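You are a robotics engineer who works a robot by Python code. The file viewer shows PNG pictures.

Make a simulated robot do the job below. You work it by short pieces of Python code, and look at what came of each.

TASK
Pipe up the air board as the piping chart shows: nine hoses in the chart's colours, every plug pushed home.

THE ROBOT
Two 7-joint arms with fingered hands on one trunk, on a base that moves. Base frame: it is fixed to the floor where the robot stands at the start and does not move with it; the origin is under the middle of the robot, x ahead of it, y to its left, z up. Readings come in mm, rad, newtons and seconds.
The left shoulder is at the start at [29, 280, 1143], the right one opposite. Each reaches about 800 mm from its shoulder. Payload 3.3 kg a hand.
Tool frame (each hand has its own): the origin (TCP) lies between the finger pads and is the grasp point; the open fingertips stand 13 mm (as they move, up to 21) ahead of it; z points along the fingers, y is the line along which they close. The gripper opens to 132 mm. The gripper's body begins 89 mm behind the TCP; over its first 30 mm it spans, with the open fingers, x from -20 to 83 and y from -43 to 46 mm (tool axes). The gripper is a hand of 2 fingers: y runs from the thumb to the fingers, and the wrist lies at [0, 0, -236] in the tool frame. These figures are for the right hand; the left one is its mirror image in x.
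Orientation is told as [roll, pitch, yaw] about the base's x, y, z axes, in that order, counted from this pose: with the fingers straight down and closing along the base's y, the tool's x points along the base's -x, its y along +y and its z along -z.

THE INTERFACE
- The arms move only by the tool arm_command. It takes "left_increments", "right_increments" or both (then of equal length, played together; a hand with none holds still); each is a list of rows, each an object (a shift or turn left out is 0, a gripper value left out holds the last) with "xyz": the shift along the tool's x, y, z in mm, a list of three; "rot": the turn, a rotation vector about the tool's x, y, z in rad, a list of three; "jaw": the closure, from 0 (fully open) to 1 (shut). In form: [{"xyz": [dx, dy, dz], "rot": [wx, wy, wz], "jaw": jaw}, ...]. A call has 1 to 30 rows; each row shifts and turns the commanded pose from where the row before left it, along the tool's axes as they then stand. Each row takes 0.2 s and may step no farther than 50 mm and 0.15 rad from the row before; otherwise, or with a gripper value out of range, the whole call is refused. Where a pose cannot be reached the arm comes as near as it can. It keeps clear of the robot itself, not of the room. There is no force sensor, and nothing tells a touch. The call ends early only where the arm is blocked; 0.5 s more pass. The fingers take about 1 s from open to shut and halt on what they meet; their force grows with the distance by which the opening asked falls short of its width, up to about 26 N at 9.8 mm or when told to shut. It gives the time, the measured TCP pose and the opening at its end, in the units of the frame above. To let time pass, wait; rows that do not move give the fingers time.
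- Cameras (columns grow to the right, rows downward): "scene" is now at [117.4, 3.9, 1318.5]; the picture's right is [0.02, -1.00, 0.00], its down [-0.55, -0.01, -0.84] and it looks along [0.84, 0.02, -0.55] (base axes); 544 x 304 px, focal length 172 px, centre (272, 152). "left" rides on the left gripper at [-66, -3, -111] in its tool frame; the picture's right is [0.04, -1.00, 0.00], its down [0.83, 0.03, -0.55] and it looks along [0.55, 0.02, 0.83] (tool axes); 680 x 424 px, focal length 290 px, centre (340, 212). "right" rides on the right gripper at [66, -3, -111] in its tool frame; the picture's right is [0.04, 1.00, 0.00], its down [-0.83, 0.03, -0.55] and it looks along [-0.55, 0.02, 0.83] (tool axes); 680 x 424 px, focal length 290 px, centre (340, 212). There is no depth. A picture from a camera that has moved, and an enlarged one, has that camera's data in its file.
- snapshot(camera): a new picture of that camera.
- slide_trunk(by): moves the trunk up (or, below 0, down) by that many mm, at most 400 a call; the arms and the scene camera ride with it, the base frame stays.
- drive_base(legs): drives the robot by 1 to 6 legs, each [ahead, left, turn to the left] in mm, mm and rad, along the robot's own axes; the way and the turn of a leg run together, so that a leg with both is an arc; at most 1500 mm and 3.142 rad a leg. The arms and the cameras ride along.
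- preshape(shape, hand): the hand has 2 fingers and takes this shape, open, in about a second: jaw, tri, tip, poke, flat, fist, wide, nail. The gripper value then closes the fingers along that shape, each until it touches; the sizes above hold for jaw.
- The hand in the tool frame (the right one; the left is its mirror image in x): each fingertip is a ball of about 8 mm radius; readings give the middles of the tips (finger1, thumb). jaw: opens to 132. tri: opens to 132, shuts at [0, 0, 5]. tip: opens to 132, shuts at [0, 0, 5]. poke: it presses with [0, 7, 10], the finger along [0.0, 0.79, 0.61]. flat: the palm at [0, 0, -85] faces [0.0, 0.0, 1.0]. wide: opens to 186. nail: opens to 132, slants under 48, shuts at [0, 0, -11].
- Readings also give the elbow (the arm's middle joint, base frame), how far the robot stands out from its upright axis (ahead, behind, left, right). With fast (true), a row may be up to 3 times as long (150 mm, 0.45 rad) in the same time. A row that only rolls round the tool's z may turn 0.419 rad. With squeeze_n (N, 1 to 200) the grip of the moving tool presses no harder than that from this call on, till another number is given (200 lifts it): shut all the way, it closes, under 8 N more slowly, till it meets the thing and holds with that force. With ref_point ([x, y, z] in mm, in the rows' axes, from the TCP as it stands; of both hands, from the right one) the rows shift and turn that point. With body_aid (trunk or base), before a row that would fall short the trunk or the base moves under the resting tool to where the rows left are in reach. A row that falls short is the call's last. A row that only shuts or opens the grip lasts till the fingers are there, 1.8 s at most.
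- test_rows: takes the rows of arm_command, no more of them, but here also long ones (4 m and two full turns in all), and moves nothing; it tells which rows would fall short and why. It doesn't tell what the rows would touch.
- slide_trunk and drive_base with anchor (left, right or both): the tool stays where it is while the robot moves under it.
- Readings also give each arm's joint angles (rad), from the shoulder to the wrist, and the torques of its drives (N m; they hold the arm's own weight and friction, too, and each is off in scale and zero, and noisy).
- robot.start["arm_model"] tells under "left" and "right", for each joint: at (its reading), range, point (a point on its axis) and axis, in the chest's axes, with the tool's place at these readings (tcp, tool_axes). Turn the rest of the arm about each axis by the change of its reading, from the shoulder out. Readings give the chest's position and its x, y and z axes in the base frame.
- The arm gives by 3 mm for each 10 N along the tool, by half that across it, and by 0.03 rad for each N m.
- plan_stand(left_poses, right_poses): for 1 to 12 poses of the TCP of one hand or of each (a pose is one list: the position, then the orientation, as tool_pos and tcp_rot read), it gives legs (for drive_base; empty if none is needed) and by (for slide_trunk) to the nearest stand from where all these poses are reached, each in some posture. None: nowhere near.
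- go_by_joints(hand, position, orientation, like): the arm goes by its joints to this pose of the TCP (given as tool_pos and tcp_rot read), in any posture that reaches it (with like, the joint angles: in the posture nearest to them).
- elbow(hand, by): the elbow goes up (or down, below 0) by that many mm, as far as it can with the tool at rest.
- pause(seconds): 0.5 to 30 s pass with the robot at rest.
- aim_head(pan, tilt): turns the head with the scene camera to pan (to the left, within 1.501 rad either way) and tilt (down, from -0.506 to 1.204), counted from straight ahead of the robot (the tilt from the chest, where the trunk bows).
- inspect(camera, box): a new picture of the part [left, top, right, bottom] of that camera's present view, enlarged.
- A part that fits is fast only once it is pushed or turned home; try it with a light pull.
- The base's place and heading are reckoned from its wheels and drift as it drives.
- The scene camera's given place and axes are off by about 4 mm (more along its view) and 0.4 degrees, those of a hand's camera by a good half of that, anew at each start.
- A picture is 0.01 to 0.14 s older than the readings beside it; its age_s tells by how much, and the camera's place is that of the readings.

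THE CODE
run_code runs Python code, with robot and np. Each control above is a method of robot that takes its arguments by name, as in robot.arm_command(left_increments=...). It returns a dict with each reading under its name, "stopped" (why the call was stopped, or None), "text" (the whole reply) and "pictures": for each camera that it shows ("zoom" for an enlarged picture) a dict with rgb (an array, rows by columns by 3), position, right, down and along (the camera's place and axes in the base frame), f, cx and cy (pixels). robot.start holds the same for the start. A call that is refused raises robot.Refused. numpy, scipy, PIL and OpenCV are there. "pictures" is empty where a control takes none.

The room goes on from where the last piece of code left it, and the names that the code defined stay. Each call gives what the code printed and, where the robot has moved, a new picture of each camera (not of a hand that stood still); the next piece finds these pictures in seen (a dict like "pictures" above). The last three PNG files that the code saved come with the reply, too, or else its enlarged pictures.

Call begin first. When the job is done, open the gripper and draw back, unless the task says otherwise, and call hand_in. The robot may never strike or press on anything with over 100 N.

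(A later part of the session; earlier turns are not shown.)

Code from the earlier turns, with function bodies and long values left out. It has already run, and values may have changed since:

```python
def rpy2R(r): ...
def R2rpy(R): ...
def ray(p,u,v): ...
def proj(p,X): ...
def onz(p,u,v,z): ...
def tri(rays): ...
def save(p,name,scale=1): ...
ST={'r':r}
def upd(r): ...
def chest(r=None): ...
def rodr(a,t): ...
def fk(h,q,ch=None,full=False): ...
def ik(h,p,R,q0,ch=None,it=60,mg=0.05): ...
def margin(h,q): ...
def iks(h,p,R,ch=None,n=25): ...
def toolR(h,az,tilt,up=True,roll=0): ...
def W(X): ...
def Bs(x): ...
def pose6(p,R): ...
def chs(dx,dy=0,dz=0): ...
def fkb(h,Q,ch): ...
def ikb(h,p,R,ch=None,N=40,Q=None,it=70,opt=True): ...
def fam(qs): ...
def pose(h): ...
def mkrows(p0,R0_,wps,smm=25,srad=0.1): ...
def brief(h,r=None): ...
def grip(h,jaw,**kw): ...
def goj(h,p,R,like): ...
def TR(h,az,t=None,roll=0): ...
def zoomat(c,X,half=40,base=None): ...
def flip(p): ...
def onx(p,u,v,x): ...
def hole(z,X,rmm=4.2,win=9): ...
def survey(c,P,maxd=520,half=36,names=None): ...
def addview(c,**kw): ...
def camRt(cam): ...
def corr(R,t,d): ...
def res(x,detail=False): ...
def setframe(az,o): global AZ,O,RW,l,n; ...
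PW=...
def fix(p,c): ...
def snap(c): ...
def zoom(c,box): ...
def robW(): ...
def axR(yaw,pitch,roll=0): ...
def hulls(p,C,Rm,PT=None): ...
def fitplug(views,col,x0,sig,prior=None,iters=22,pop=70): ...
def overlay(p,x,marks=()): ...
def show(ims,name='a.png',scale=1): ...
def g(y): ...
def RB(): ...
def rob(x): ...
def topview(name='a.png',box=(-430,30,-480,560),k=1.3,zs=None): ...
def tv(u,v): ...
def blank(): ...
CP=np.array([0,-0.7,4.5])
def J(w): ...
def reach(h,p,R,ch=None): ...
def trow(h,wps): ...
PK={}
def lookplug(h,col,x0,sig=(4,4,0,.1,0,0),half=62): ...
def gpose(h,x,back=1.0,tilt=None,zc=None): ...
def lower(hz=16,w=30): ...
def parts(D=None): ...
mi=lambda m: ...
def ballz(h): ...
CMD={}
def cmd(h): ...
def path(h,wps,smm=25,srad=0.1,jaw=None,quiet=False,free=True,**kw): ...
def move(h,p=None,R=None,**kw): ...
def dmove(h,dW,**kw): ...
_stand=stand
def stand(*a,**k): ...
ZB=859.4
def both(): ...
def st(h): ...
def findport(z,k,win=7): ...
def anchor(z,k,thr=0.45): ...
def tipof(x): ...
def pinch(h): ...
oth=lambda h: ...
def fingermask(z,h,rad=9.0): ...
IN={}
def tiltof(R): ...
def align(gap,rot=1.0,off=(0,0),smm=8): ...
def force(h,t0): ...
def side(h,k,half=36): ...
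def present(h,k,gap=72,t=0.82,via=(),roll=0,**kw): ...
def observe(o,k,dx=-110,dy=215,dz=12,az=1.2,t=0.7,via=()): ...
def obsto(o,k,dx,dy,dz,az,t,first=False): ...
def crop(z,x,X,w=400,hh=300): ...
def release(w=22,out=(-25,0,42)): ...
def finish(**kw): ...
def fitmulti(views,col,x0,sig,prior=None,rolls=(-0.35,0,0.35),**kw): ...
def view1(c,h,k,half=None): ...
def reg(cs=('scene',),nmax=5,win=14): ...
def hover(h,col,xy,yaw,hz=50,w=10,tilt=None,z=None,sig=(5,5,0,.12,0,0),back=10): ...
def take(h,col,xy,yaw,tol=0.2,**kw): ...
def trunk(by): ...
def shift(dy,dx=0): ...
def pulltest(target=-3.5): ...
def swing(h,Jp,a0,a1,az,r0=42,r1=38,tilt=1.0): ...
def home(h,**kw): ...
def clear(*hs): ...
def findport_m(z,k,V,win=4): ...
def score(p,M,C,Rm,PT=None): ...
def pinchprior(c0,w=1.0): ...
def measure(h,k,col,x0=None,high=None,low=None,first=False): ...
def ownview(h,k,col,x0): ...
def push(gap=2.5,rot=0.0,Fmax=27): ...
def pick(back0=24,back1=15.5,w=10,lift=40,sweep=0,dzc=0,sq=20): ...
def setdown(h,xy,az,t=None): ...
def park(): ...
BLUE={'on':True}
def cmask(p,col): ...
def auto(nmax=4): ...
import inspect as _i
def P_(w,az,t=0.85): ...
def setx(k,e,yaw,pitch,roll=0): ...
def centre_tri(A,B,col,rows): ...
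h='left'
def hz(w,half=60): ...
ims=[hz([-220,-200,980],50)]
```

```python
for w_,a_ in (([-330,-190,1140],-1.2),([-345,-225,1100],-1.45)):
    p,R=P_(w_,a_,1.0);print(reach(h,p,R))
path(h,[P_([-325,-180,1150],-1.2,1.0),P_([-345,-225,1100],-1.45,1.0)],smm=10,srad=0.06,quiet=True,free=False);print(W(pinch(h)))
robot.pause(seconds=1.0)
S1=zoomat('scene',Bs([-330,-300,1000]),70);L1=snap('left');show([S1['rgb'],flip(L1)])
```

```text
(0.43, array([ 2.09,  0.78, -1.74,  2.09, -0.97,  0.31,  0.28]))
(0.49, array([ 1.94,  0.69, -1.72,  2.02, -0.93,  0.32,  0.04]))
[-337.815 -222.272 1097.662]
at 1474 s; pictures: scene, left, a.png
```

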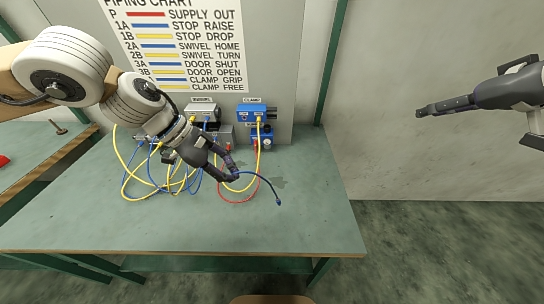

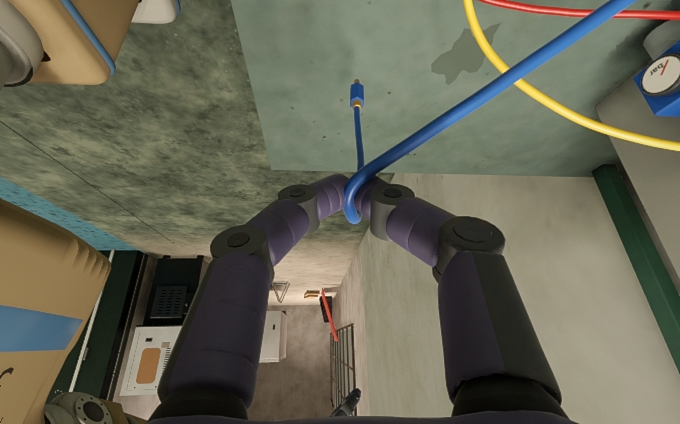

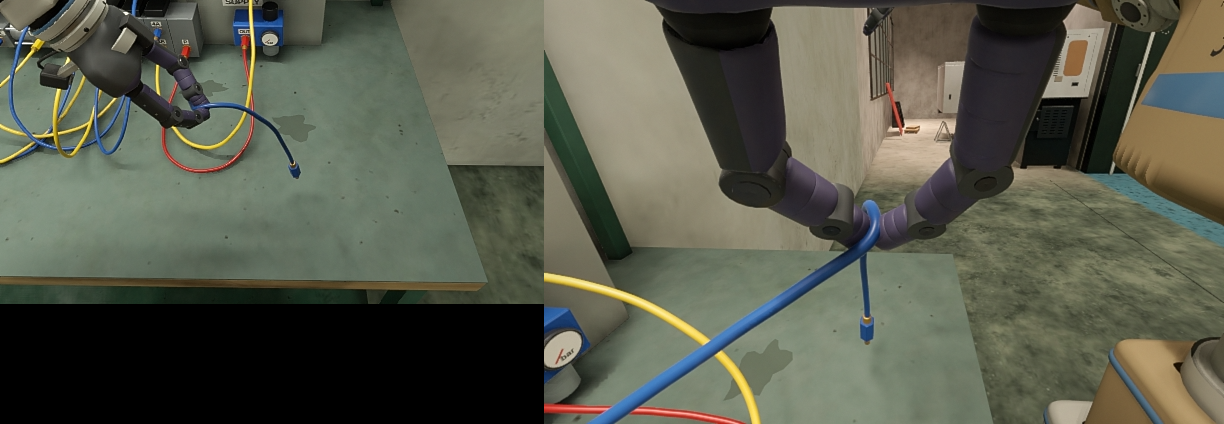

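```python
CMD.clear();trunk(-95);print(W(pinch(h)))
ims=[hz([-330,-300,900],55)]
trunk(1143-ST['r']['chest position'][2]) if False else None
path(h,[P_([-335,-215,975],-1.45,1.0)],smm=8,quiet=True,free=False);print(W(pinch(h)));ims.append(hz([-330,-300,900],55))
show(ims)
```

```text
trunk [-705. -323. 1179.] [0.9405, 0.3381, -0.0326] None [array([-346., -223., 1011.]), array([-289., -639., 1151.])]
[-344.33  -225.094 1006.105]
[-334.843 -215.253  972.786]
at 1477 s; pictures: scene, right, left, a.png
```

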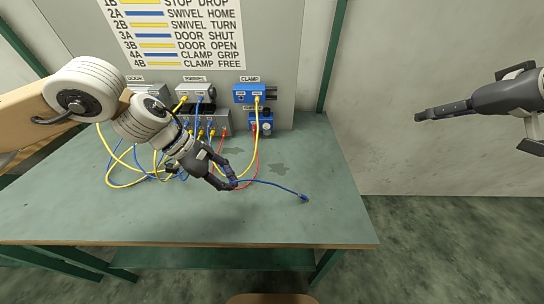

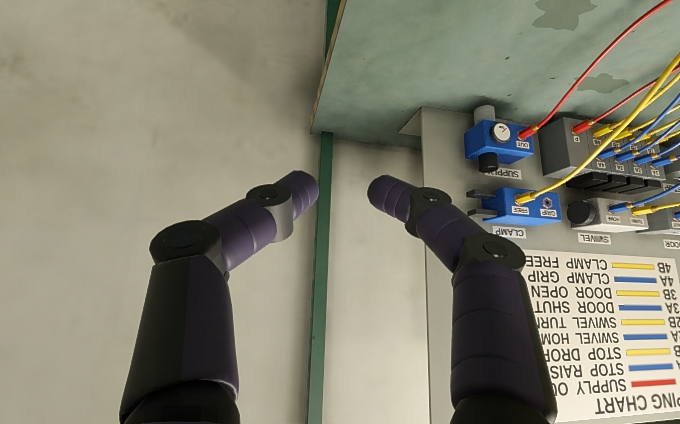

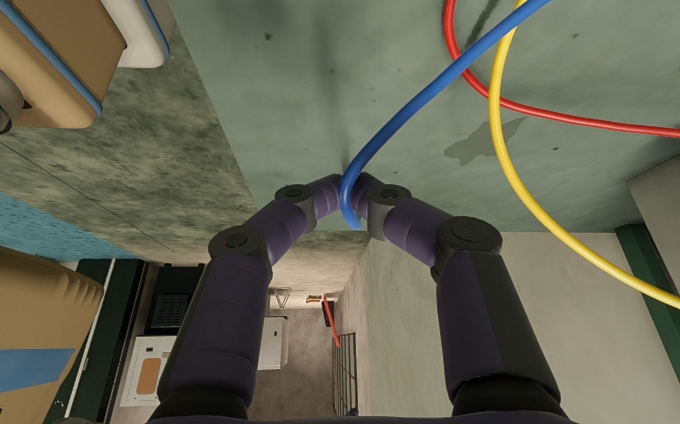

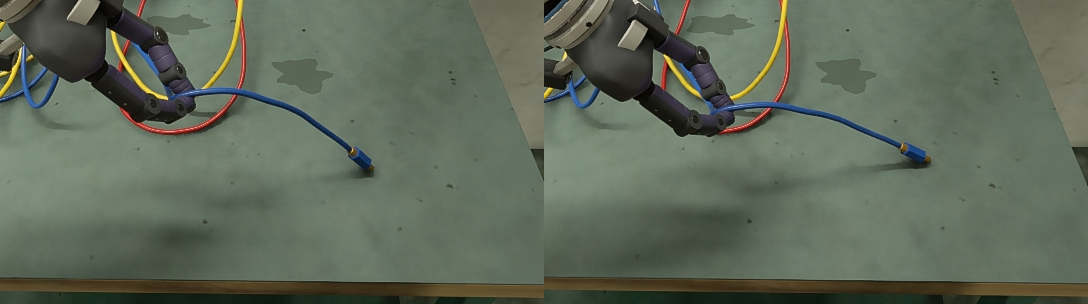

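```python
path(h,[P_([-332,-205,920],-1.45,1.0),P_([-330,-200,868],-1.45,1.0)],smm=9,quiet=True,free=False);print(W(pinch(h)))
grip(h,J(22));dmove(h,[0,0,70],smm=12,quiet=True,free=True);home('left',quiet=True)
trunk(1143-ST['r']['chest position'][2])
topview(box=(-450,-100,-560,20),k=1.9)
```

```text
[-328.688 -199.603  866.596]
trunk [-705. -324. 1145.] [0.9401, 0.338, -0.0439] None [array([-298.,    1., 1110.]), array([-289., -639., 1110.])]
at 1488 s; pictures: scene, right, left, a.png
```

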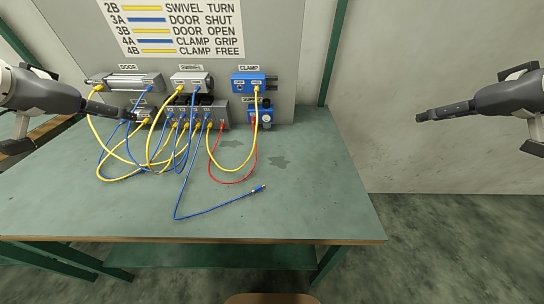

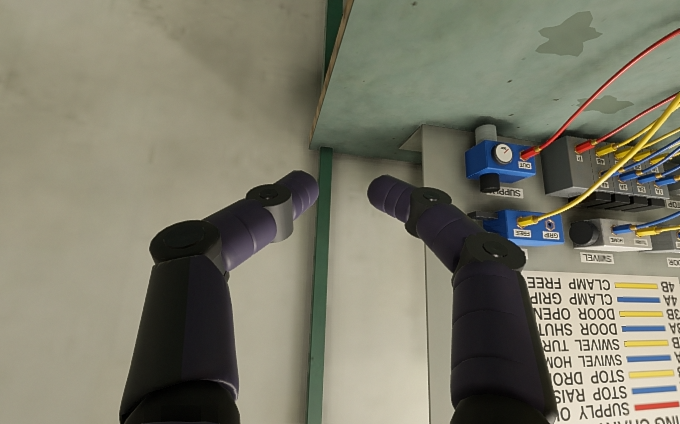

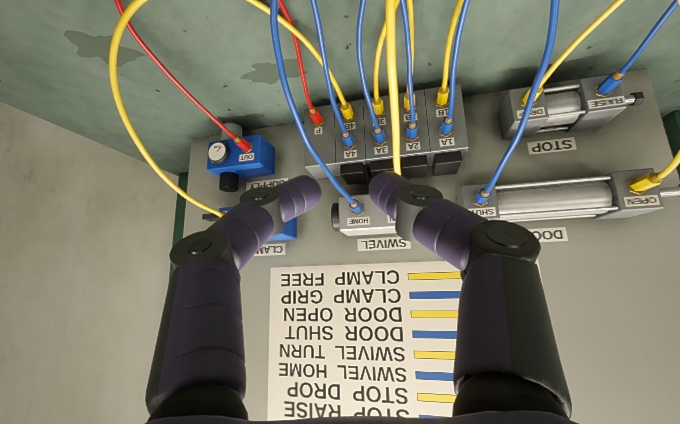

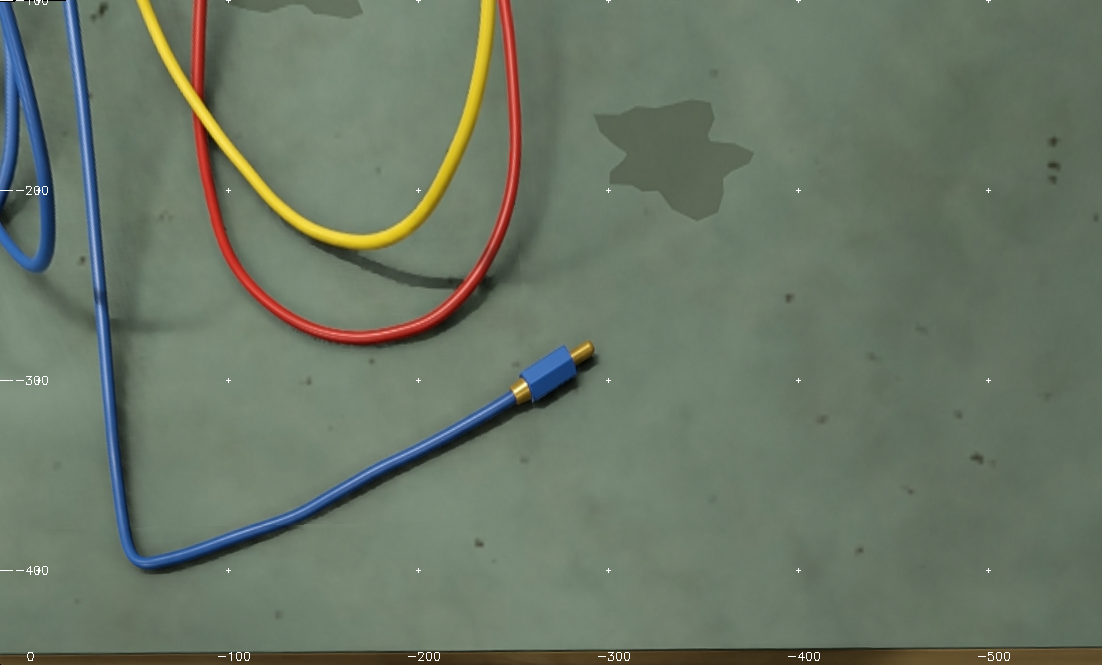

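```python
S2=zoomat('scene',Bs([-370,-90,860]),50)
h='right';p,R=P_([-370,-330,990],1.45,0.75);print(reach(h,p,R))
rc=reach(h,*P_([-330,-400,1000],1.2,0.75));print(rc)
path(h,[P_([-330,-430,1020],1.15,0.75)],smm=35,srad=0.13,quiet=True,jaw=J(100))
R2=zoomat('right',Bs([-350,-70,880]),150);show([S2['rgb'],flip(R2)])
```

```text
(0.34, array([ 1.87,  0.64, -1.66,  2.17, -0.69,  0.08,  0.22]))
(0.28, array([ 1.93,  0.85, -1.67,  2.24, -0.75,  0.03,  0.32]))
at 1490 s; pictures: scene, right, a.png
```

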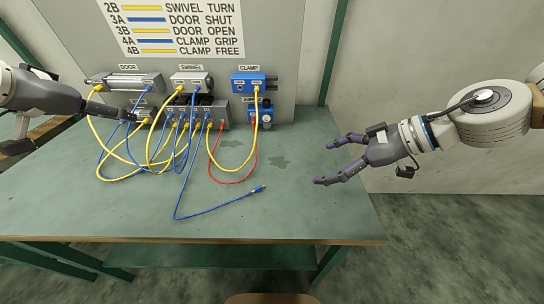

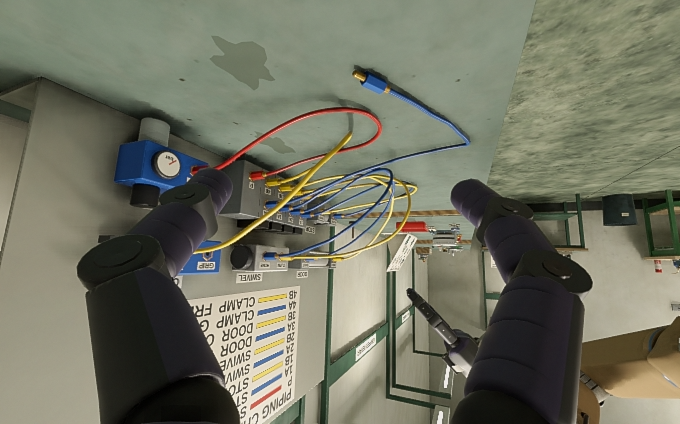

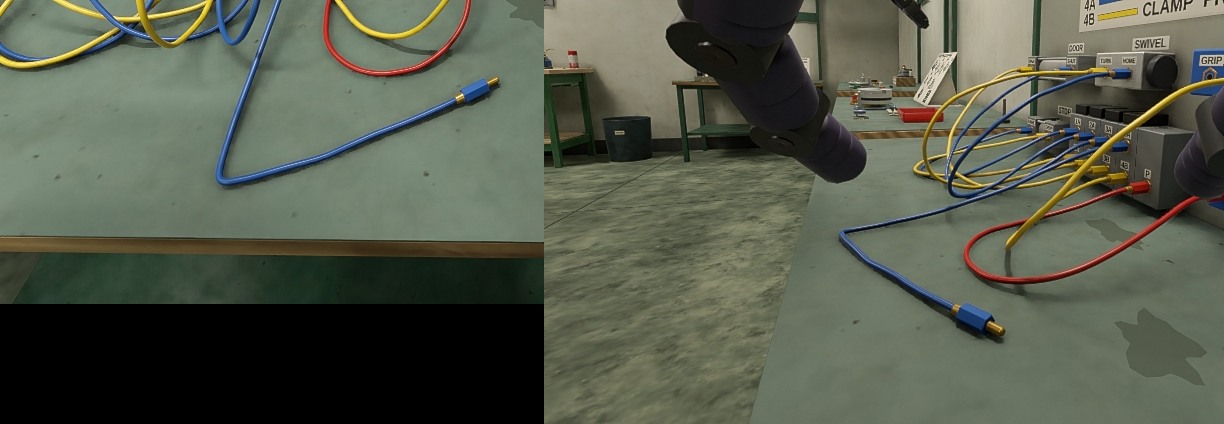

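```python
Z4=flip(zoomat('right',Bs(PW['A4']+[-15,0,0]),40))
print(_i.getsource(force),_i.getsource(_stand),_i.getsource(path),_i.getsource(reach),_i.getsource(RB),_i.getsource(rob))
home('right',quiet=True)
for az in (-1.6,-1.8,-2.0,-2.2):
    print(az,[ (lambda r_: None if r_ is None else r_[0])(reach('left',*P_([-715+dx,-324+dy,1010],az,1.0))) for dx,dy in ((330,-50),(330,50),(380,0),(380,80),(300,0))])
show([Z4])
```

```text
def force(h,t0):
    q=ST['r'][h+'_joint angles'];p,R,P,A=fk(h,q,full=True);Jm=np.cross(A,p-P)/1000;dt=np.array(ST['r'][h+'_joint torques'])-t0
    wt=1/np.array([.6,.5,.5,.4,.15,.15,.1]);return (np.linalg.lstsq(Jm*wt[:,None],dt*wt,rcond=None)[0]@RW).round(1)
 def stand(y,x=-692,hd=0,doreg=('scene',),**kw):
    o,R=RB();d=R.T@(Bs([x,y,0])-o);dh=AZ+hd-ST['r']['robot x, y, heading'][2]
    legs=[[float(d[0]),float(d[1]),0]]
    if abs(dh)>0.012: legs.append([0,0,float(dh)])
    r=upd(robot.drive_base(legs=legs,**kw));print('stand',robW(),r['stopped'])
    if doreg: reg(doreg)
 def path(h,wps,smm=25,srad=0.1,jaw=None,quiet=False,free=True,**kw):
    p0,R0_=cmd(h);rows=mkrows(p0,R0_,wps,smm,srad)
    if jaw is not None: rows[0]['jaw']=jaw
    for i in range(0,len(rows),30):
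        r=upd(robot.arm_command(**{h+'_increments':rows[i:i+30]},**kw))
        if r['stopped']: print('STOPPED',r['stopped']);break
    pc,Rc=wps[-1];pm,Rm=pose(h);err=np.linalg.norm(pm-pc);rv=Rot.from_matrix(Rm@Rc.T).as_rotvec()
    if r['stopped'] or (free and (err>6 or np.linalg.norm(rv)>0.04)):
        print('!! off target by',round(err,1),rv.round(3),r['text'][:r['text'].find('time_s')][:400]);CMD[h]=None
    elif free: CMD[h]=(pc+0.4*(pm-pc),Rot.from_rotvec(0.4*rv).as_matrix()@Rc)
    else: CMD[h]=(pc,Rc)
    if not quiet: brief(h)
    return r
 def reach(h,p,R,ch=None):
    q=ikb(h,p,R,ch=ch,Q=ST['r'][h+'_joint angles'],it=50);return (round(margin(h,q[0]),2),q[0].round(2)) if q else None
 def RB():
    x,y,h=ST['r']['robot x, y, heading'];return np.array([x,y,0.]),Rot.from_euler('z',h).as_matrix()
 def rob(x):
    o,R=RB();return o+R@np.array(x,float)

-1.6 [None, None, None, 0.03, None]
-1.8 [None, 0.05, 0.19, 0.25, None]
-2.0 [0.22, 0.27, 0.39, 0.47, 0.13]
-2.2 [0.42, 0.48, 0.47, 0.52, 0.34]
at 1492 s; pictures: scene, right, a.png
```

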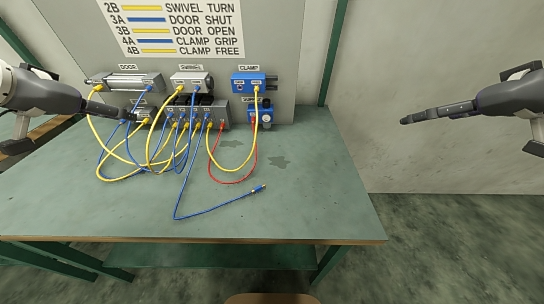

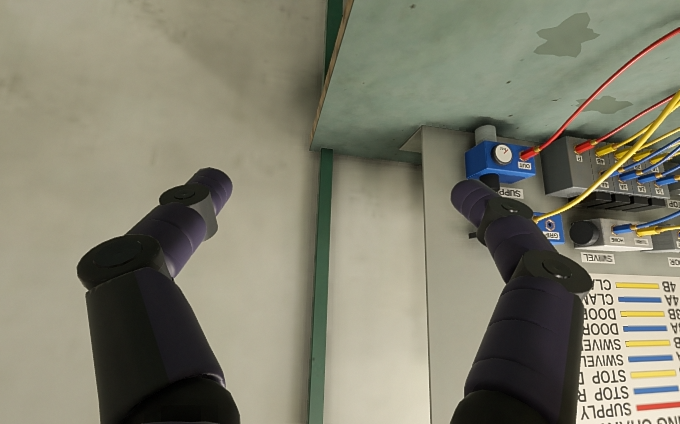

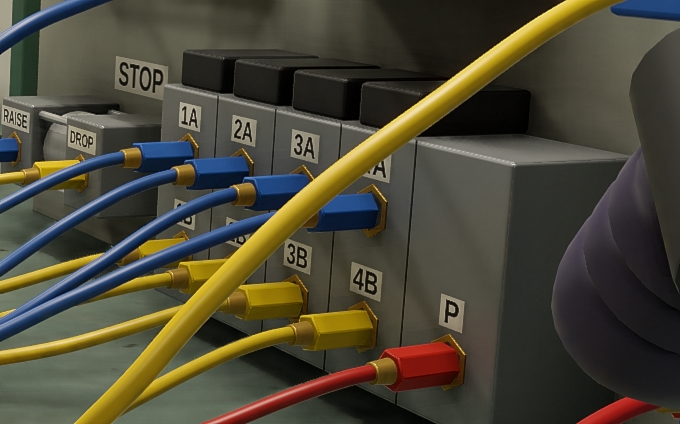

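```python
xy=tv(548,374)
ok=take('left','b',xy,-1.014);print(ok,PK.get('gap'),PK['x'])
```

```text
(0.51, array([ 1.61,  0.56, -1.77,  2.01, -0.75, -0.32,  0.28]))
left W [-302.3 -255.4  908.8] rot [-0.002  0.667  2.459] w 9.1 q [ 1.81  0.59 -1.8   2.11 -0.79 -0.22  0.43] t 1495.7 
plug [-298.179 -268.815  856.7     -1.007    0.       0.   ] [408]
[1.7 2.3] [861.9 861.9] [859.9 859.9] [859.6 860.9] tips [[0.3, 9.0, 7.6], [-0.5, -6.8, 6.0]]
True 15.8 [-298.179 -268.815  856.7     -1.007    0.       0.   ]
at 1502 s; pictures: scene, left, a.png
```

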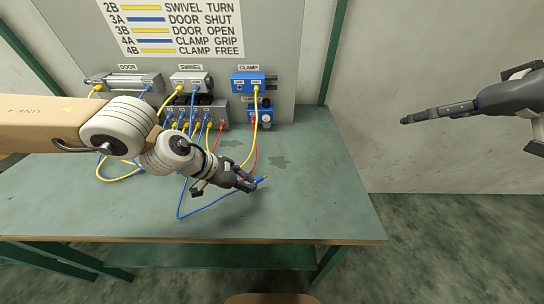

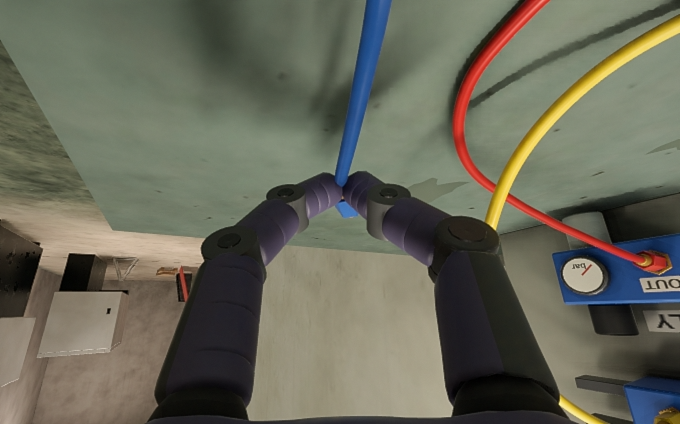

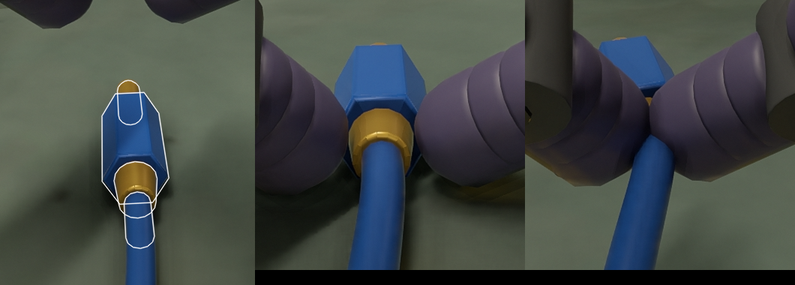

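```python
h='left';x=PK['x'];p,R=P_([x[0]-8.3,x[1]+13.1,ZB+2.5],x[3],0.9);move(h,p,R,smm=8,quiet=True,free=False)
grip(h,J(12));dmove(h,[0,0,40],smm=12,free=True,quiet=True)
x=hover(h,'b',x[:2],x[3],sig=(6,6,0,.15,0,0));print(x)
```

```text
(0.49, array([ 1.65,  0.56, -1.8 ,  2.03, -0.73, -0.32,  0.31]))
left W [-305.6 -259.8  910.1] rot [0.004 0.675 2.47 ] w 13.3 q [ 1.83  0.58 -1.8   2.12 -0.78 -0.23  0.46] t 1506.4 
plug [-297.5   -272.411  856.7     -1.009    0.       0.   ] [377]
[-297.5   -272.411  856.7     -1.009    0.       0.   ]
at 1506 s; pictures: scene, left, a.png
```

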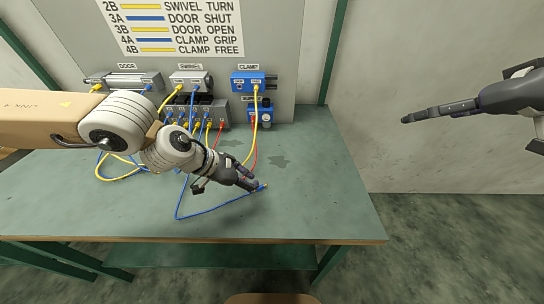

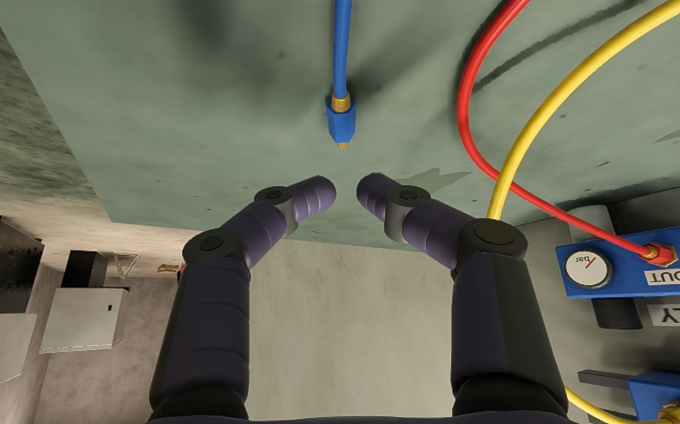

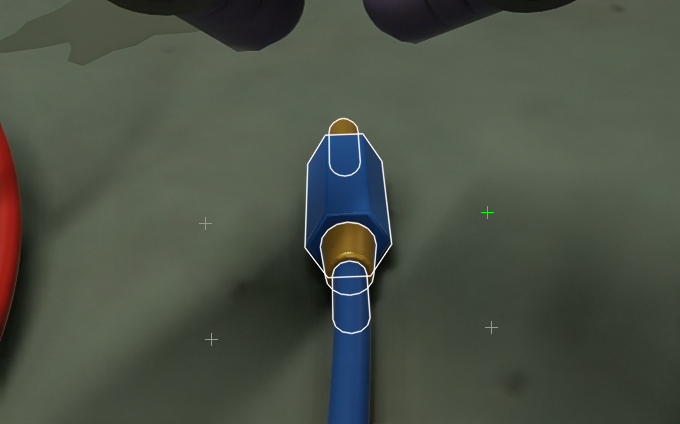

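```python
pick(dzc=-0.9);print(PK['gap'])
```

```text
[4.1 0.6] [861.  860.5] [860.6 860.8] [859.7 861.6] [861.1 861.5] [861.1 861.2] [860.7 860.8] tips [[-0.4, 9.3, 7.4], [-0.3, -7.3, 7.1]]
16.6
at 1514 s; pictures: scene, left, a.png
```

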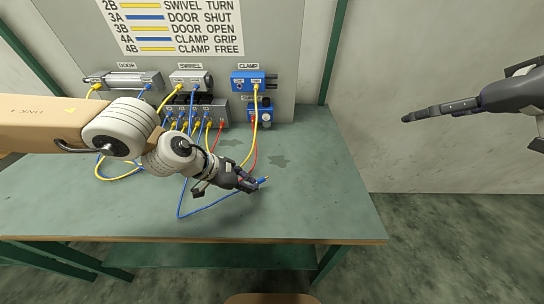

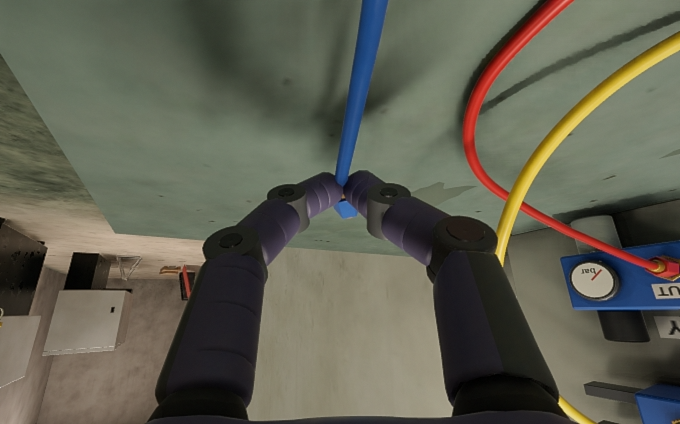

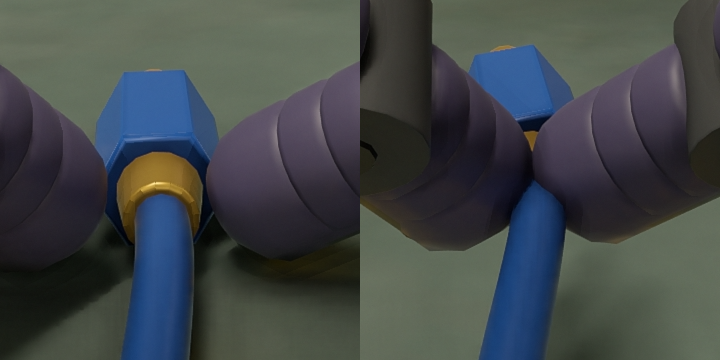

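```python
h='left'
path(h,[P_([-315,-275,935],-1.2,0.92)],smm=12,srad=0.07,quiet=True)
shift(-105,-45);p=W(pinch(h));print(p,robW())
path(h,[P_([p[0]-5,p[1],975],-1.75,0.95)],smm=12,srad=0.07,quiet=True)
shift(-75,-40);p=W(pinch(h));print(p,robW())
A4f=PW['A4']+[-36,0,0]
path(h,[P_([-402,-448,995],-2.25,0.98)],smm=12,srad=0.07,quiet=True);p=W(pinch(h));print(p,np.linalg.norm(p-A4f),ST['r']['left_fingertips'])
show([hz([-250,-260,940],70)])
```

```text
[-363.754 -389.199  933.212] [-760.724 -431.568    0.012]
[-412.071 -468.819  973.456] [-801.026 -516.574    0.012]
[-401.034 -448.262  991.858] 544.4492514630756 [[-0.5, 8.5, 7.2], [-0.3, -7.3, 7.1]]
at 1523 s; pictures: scene, right, left, a.png
```

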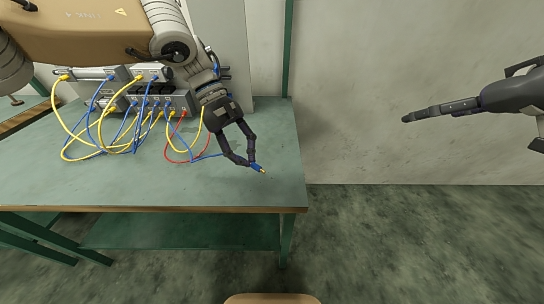

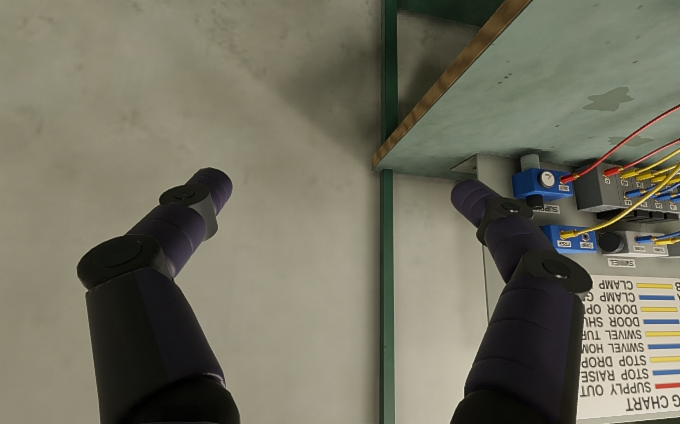

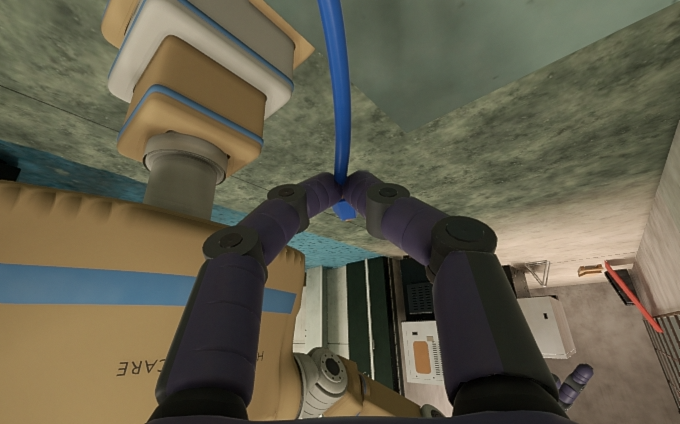

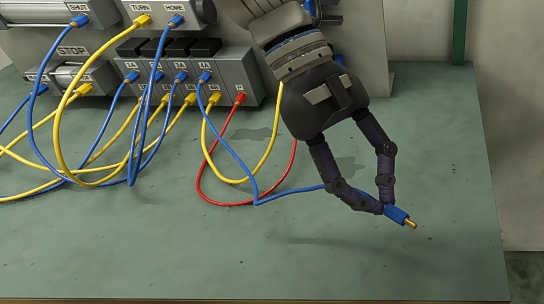

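```python
u=(p-A4f)/np.linalg.norm(p-A4f)
dmove(h,u*12,smm=6,quiet=True);dmove(h,u*8,smm=4,quiet=True);T0=np.array(ST['r']['left_joint torques']);ims=[]
for i,d in enumerate((6,5,4,4,3,3,3,3,3,3,3,3,3,3)):
    dmove(h,u*d,smm=3,quiet=True);F=force(h,T0);pp=W(pinch(h));lag=(W(cmd(h)[0])-W(pose(h)[0]))@u;ft=ST['r']['left_fingertips']
    print(round(np.linalg.norm(pp-A4f),1),'F',round(F@u,1),'lag',round(lag,1),'gap',round(ft[0][1]-ft[1][1],1))
    if F@u>8 or lag>5.5: break
show([hz([-250,-260,940],70),flip(zoomat(h,pinch(h),60))[:304]])
```

```text
571.0 F 0.4 lag 0.5 gap 16.2
576.3 F 0.3 lag 0.3 gap 16.2
580.0 F 0.6 lag 0.6 gap 16.2
584.2 F 0.9 lag 0.4 gap 16.2
586.7 F 1.6 lag 0.9 gap 16.2
589.4 F 1.6 lag 1.2 gap 16.2
591.7 F 2.4 lag 1.9 gap 16.2
594.7 F 2.7 lag 1.9 gap 16.2
596.3 F 3.4 lag 3.1 gap 14.7
600.6 F 5.1 lag 2.1 gap 14.3
602.4 F 7.9 lag 3.4 gap 14.3
603.1 F 10.0 lag 5.6 gap 14.3
at 1533 s; pictures: scene, left, a.png
```

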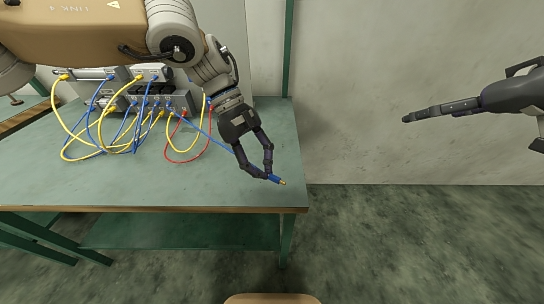

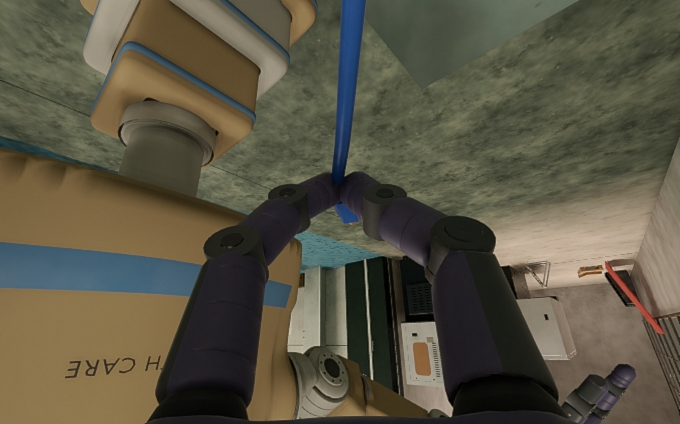

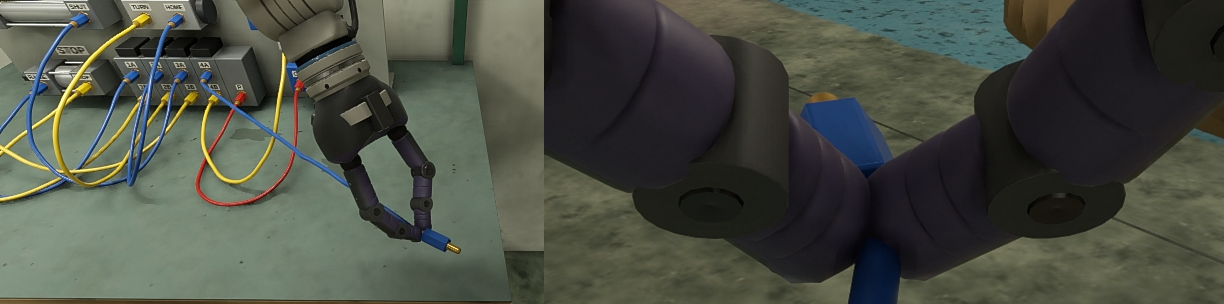

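```python
robot.pause(seconds=2.0)
pc=W(cmd(h)[0]+cmd(h)[1]@CP);print(pc,np.linalg.norm(pc-A4f));L=np.linalg.norm(pc-A4f)-6
hd=np.arctan2(*(pc-A4f)[1::-1]);print(hd)
def arc(hd,z,L): r_=np.sqrt(L*L-(z-A4f[2])**2);return [A4f[0]+r_*np.cos(hd),A4f[1]+r_*np.sin(hd),z]
wp=[P_(arc(hd+0.02*i,z,L-d_),-2.25,0.98) for i,(z,d_) in enumerate(((995,0),(960,2),(920,4),(885,8),(868,20)))]
print([reach(h,*w_)[0] for w_ in wp])
path(h,wp,smm=9,quiet=True,free=False);print(W(pinch(h)),ST['r']['left_fingertips'])
path(h,[P_(arc(hd+0.06,864,L-70),-2.2,0.98)],smm=9,quiet=True,free=False);print(W(pinch(h)),ST['r']['left_fingertips'])
show([hz([-250,-260,900],70),flip(zoomat(h,pinch(h),60))[:304]])
```

```text
[-443.158 -494.385 1001.012] 607.5229515970294
-2.3102690943903514
[0.59, 0.54, 0.5, 0.44, 0.38]
[-390.133 -503.58   868.173] [[-0.2, 8.9, 7.0], [0.0, -6.4, 5.7]]
[-369.767 -457.216  861.881] [[-0.2, 8.9, 7.0], [0.0, -6.4, 5.7]]
at 1541 s; pictures: scene, left, a.png
```

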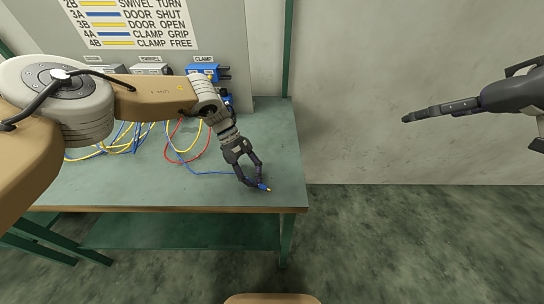

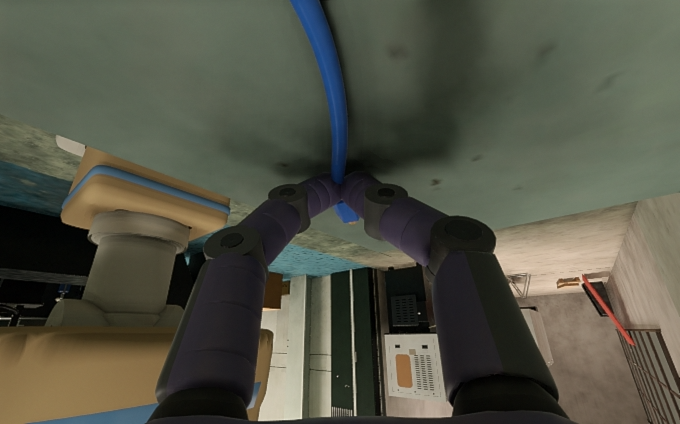

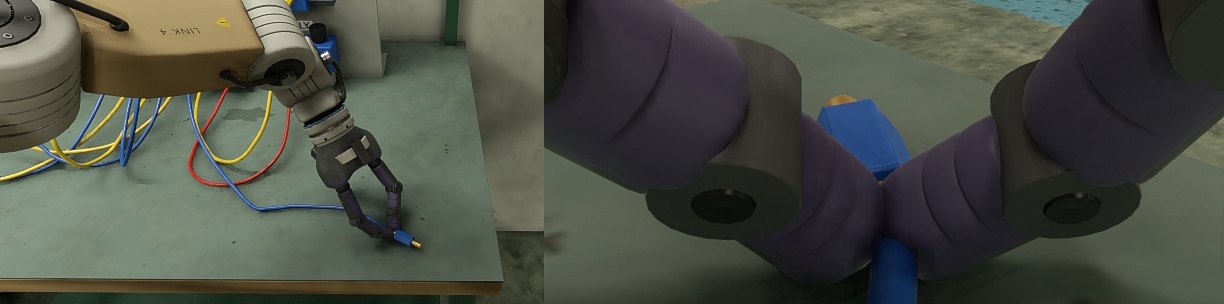

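```python
path(h,[P_([-362,-425,866],-1.9,0.95),P_([-352,-395,864],-1.55,0.92)],smm=9,srad=0.07,quiet=True,free=False);print(W(pinch(h)),ST['r']['left_fingertips'])
grip(h,J(16));dmove(h,[0,0,70],smm=12,quiet=True,free=True);home('left',quiet=True)
stand(-400,x=-735)
topview(box=(-460,-80,-560,20),k=1.9)
```

```text
[-354.955 -395.069  863.18 ] [[-0.2, 8.9, 7.0], [0.0, -6.4, 5.7]]
stand [-734.293 -392.023   -0.007] None
reg 3 [ 1.063 -2.452  0.   ] max res 1.7 robot [-735.494 -389.31    -0.007]
at 1552 s; pictures: scene, right, left, a.png
```

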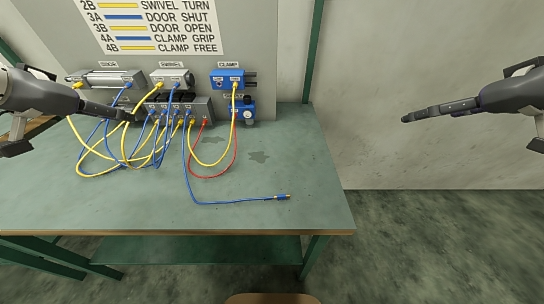

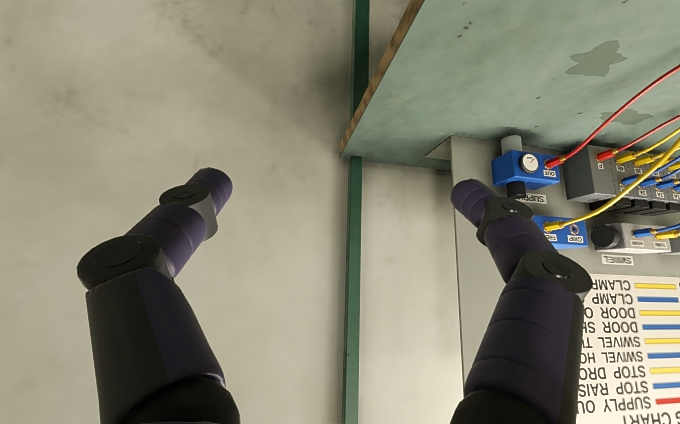

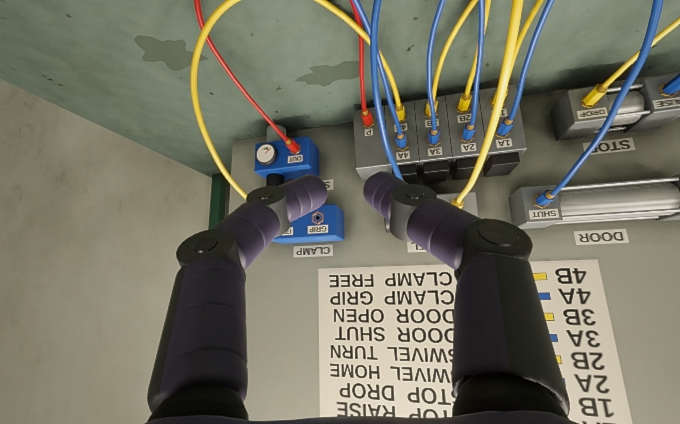

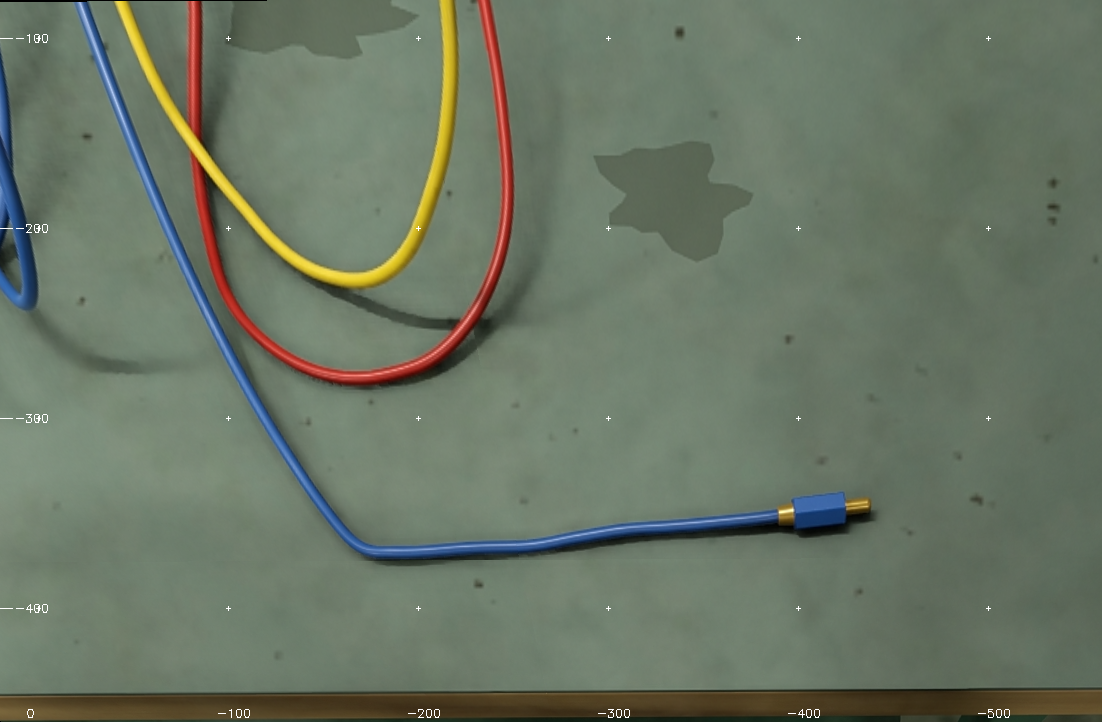

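```python
xy=tv(820,510);print(xy)
shift(-95,0);grip('left',0.3)
ok=take('left','b',xy,-1.44,dzc=-0.4);print(ok,PK.get('gap'),PK['x'])
```

```text
[-348.421 -411.579]
(0.56, array([ 1.67,  0.68, -1.83,  1.95, -0.68,  0.08, -0.17]))
left W [-352.1 -398.9  913.2] rot [0.    0.672 2.036] w 9.2 q [ 1.88  0.72 -1.88  2.04 -0.68  0.18 -0.04] t 1558.2 
plug [-348.2   -411.265  856.7     -1.445    0.       0.   ] [424]
[ 1.8 -1.2] [860.3 859.3] [859.7 859.6] [859.9 861.1] tips [[-0.1, 8.0, 7.5], [0.2, -7.1, 5.8]]
True 15.1 [-348.2   -411.265  856.7     -1.445    0.       0.   ]
at 1565 s; pictures: scene, right, left, a.png
```

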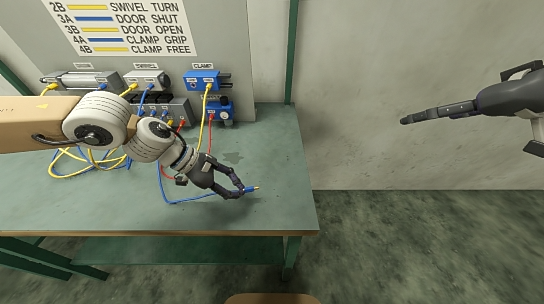

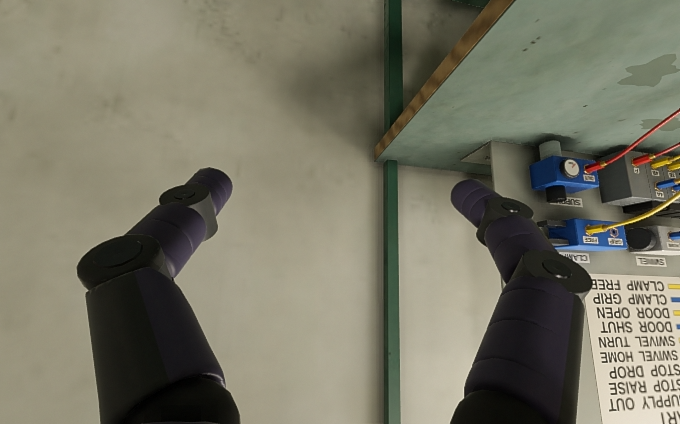

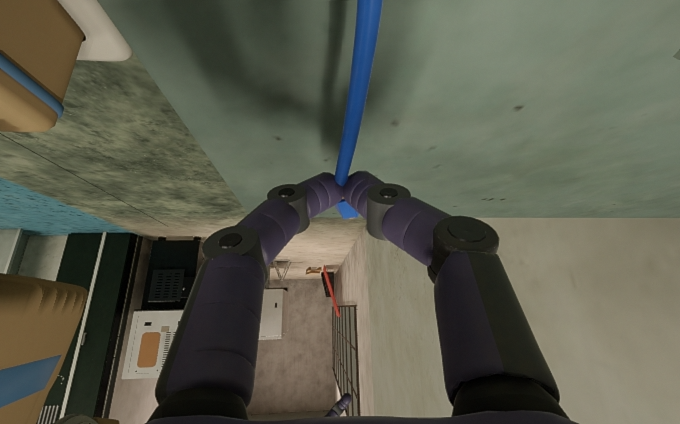

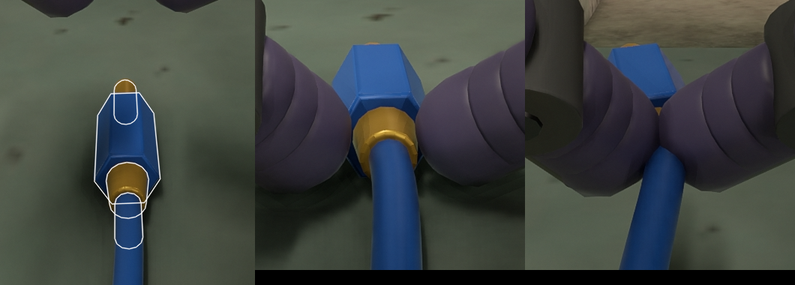

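```python
def repick(h,col,dzc=-0.9,reshape=False,**kw):
    x=PK['x'];p,R=P_([x[0]-15.5*np.cos(x[3]),x[1]-15.5*np.sin(x[3]),ZB+2.5],x[3],0.9);move(h,p,R,smm=8,quiet=True,free=False)
    grip(h,J(12));dmove(h,[0,0,45],smm=12,free=True,quiet=True)
    if reshape: upd(robot.preshape(shape='jaw',hand=h));print(ST['r'][h+'_fingertips'])
    x=hover(h,col,x[:2],x[3],sig=(6,6,0,.15,0,0));print(ST['r'][h+'_fingertips']);pick(dzc=dzc,**kw);print(PK['gap'])
repick('left','b',reshape=True)
```

```text
[[-0.1, 72.6, 4.6], [-0.3, -72.4, 4.9]]
(0.56, array([ 1.67,  0.68, -1.83,  1.95, -0.69,  0.08, -0.17]))
left W [-350.  -397.6  909.2] rot [0.001 0.671 2.027] w 104.6 q [ 1.87  0.72 -1.89  2.02 -0.68  0.18 -0.06] t 1570.7 
plug [-347.496 -414.603  856.7     -1.416    0.       0.   ] [377]
[[-0.2, 56.0, 5.5], [0.4, -58.3, 4.9]]
[-3.2  1.4] [860.9 860.7] [861.  860.9] [860.8 860.8] [860.7 860.7] [860.6 860.8] [859.3 860. ] tips [[-0.3, 7.8, 7.2], [0.2, -8.4, 6.8]]
16.2
at 1580 s; pictures: scene, left, a.png
```

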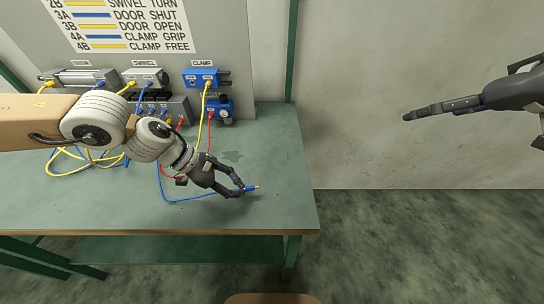

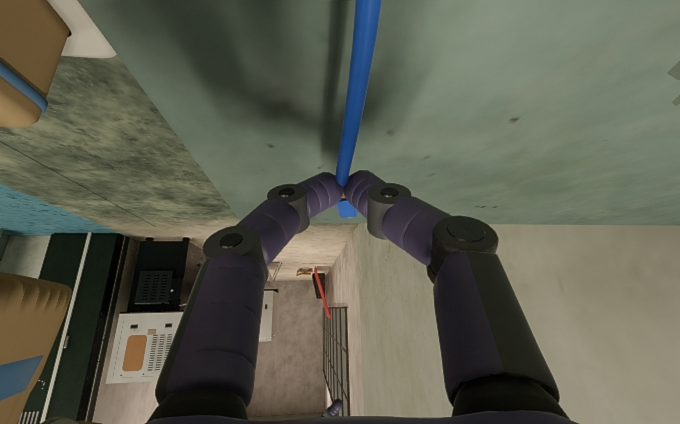

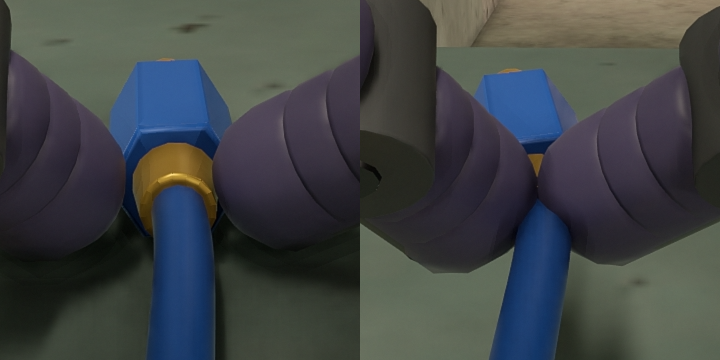

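```python
h='left'
path(h,[P_([-345,-392,945],-1.35,0.9),P_([-335,-375,990],-1.15)],smm=14,srad=0.07,quiet=True)
trunk(100)
stand(-380,x=-678);p=W(pinch(h));print(p,ST['r']['left_fingertips'])
present('left','GRIP',gap=72,t=0.85,via=[P_([-240,-225,1110],-0.6),P_([-160,-192,1088],-0.12)],quiet=True,smm=16,srad=0.08)
BLUE['on']=False
x=measure('left','GRIP','b',high=dict(dx=-120,dy=175,dz=165,az=1.15,t=0.95),low=dict(dx=-105,dy=215,dz=75,az=1.22,t=0.75),first=True);print(IN['good'],ST['r']['left_fingertips'],W(pinch(h))-PW['GRIP'])
```

```text
trunk [-729. -486. 1243.] [0.9451, 0.3264, -0.0178] None [array([-337., -372., 1092.]), array([-318., -808., 1210.])]
stand [-676.981 -385.595    0.006] None
reg 2 [-0.75   1.189 -0.   ] max res 0.8 robot [-676.134 -386.954    0.006]
[-276.323 -270.586 1086.164] [[-0.3, 7.8, 7.2], [0.4, -6.8, 7.9]]
tip-port [-26.9 -10.2  16.8] (side only [ 2.2 11.9] ) yaw,pitch,roll [-0.148  0.323  0.119] pinch-centre [-18.8   2.6  -8.8] anch [0.89, 0.81, 0.58] [-0.4 -1.7 -1.7] sc [373, 250, 1895]
True [[-0.3, 7.8, 7.2], [-0.3, -6.9, 6.3]] [-73.257  -0.643   0.928]
at 1595 s; pictures: scene, right, left, m.png
```

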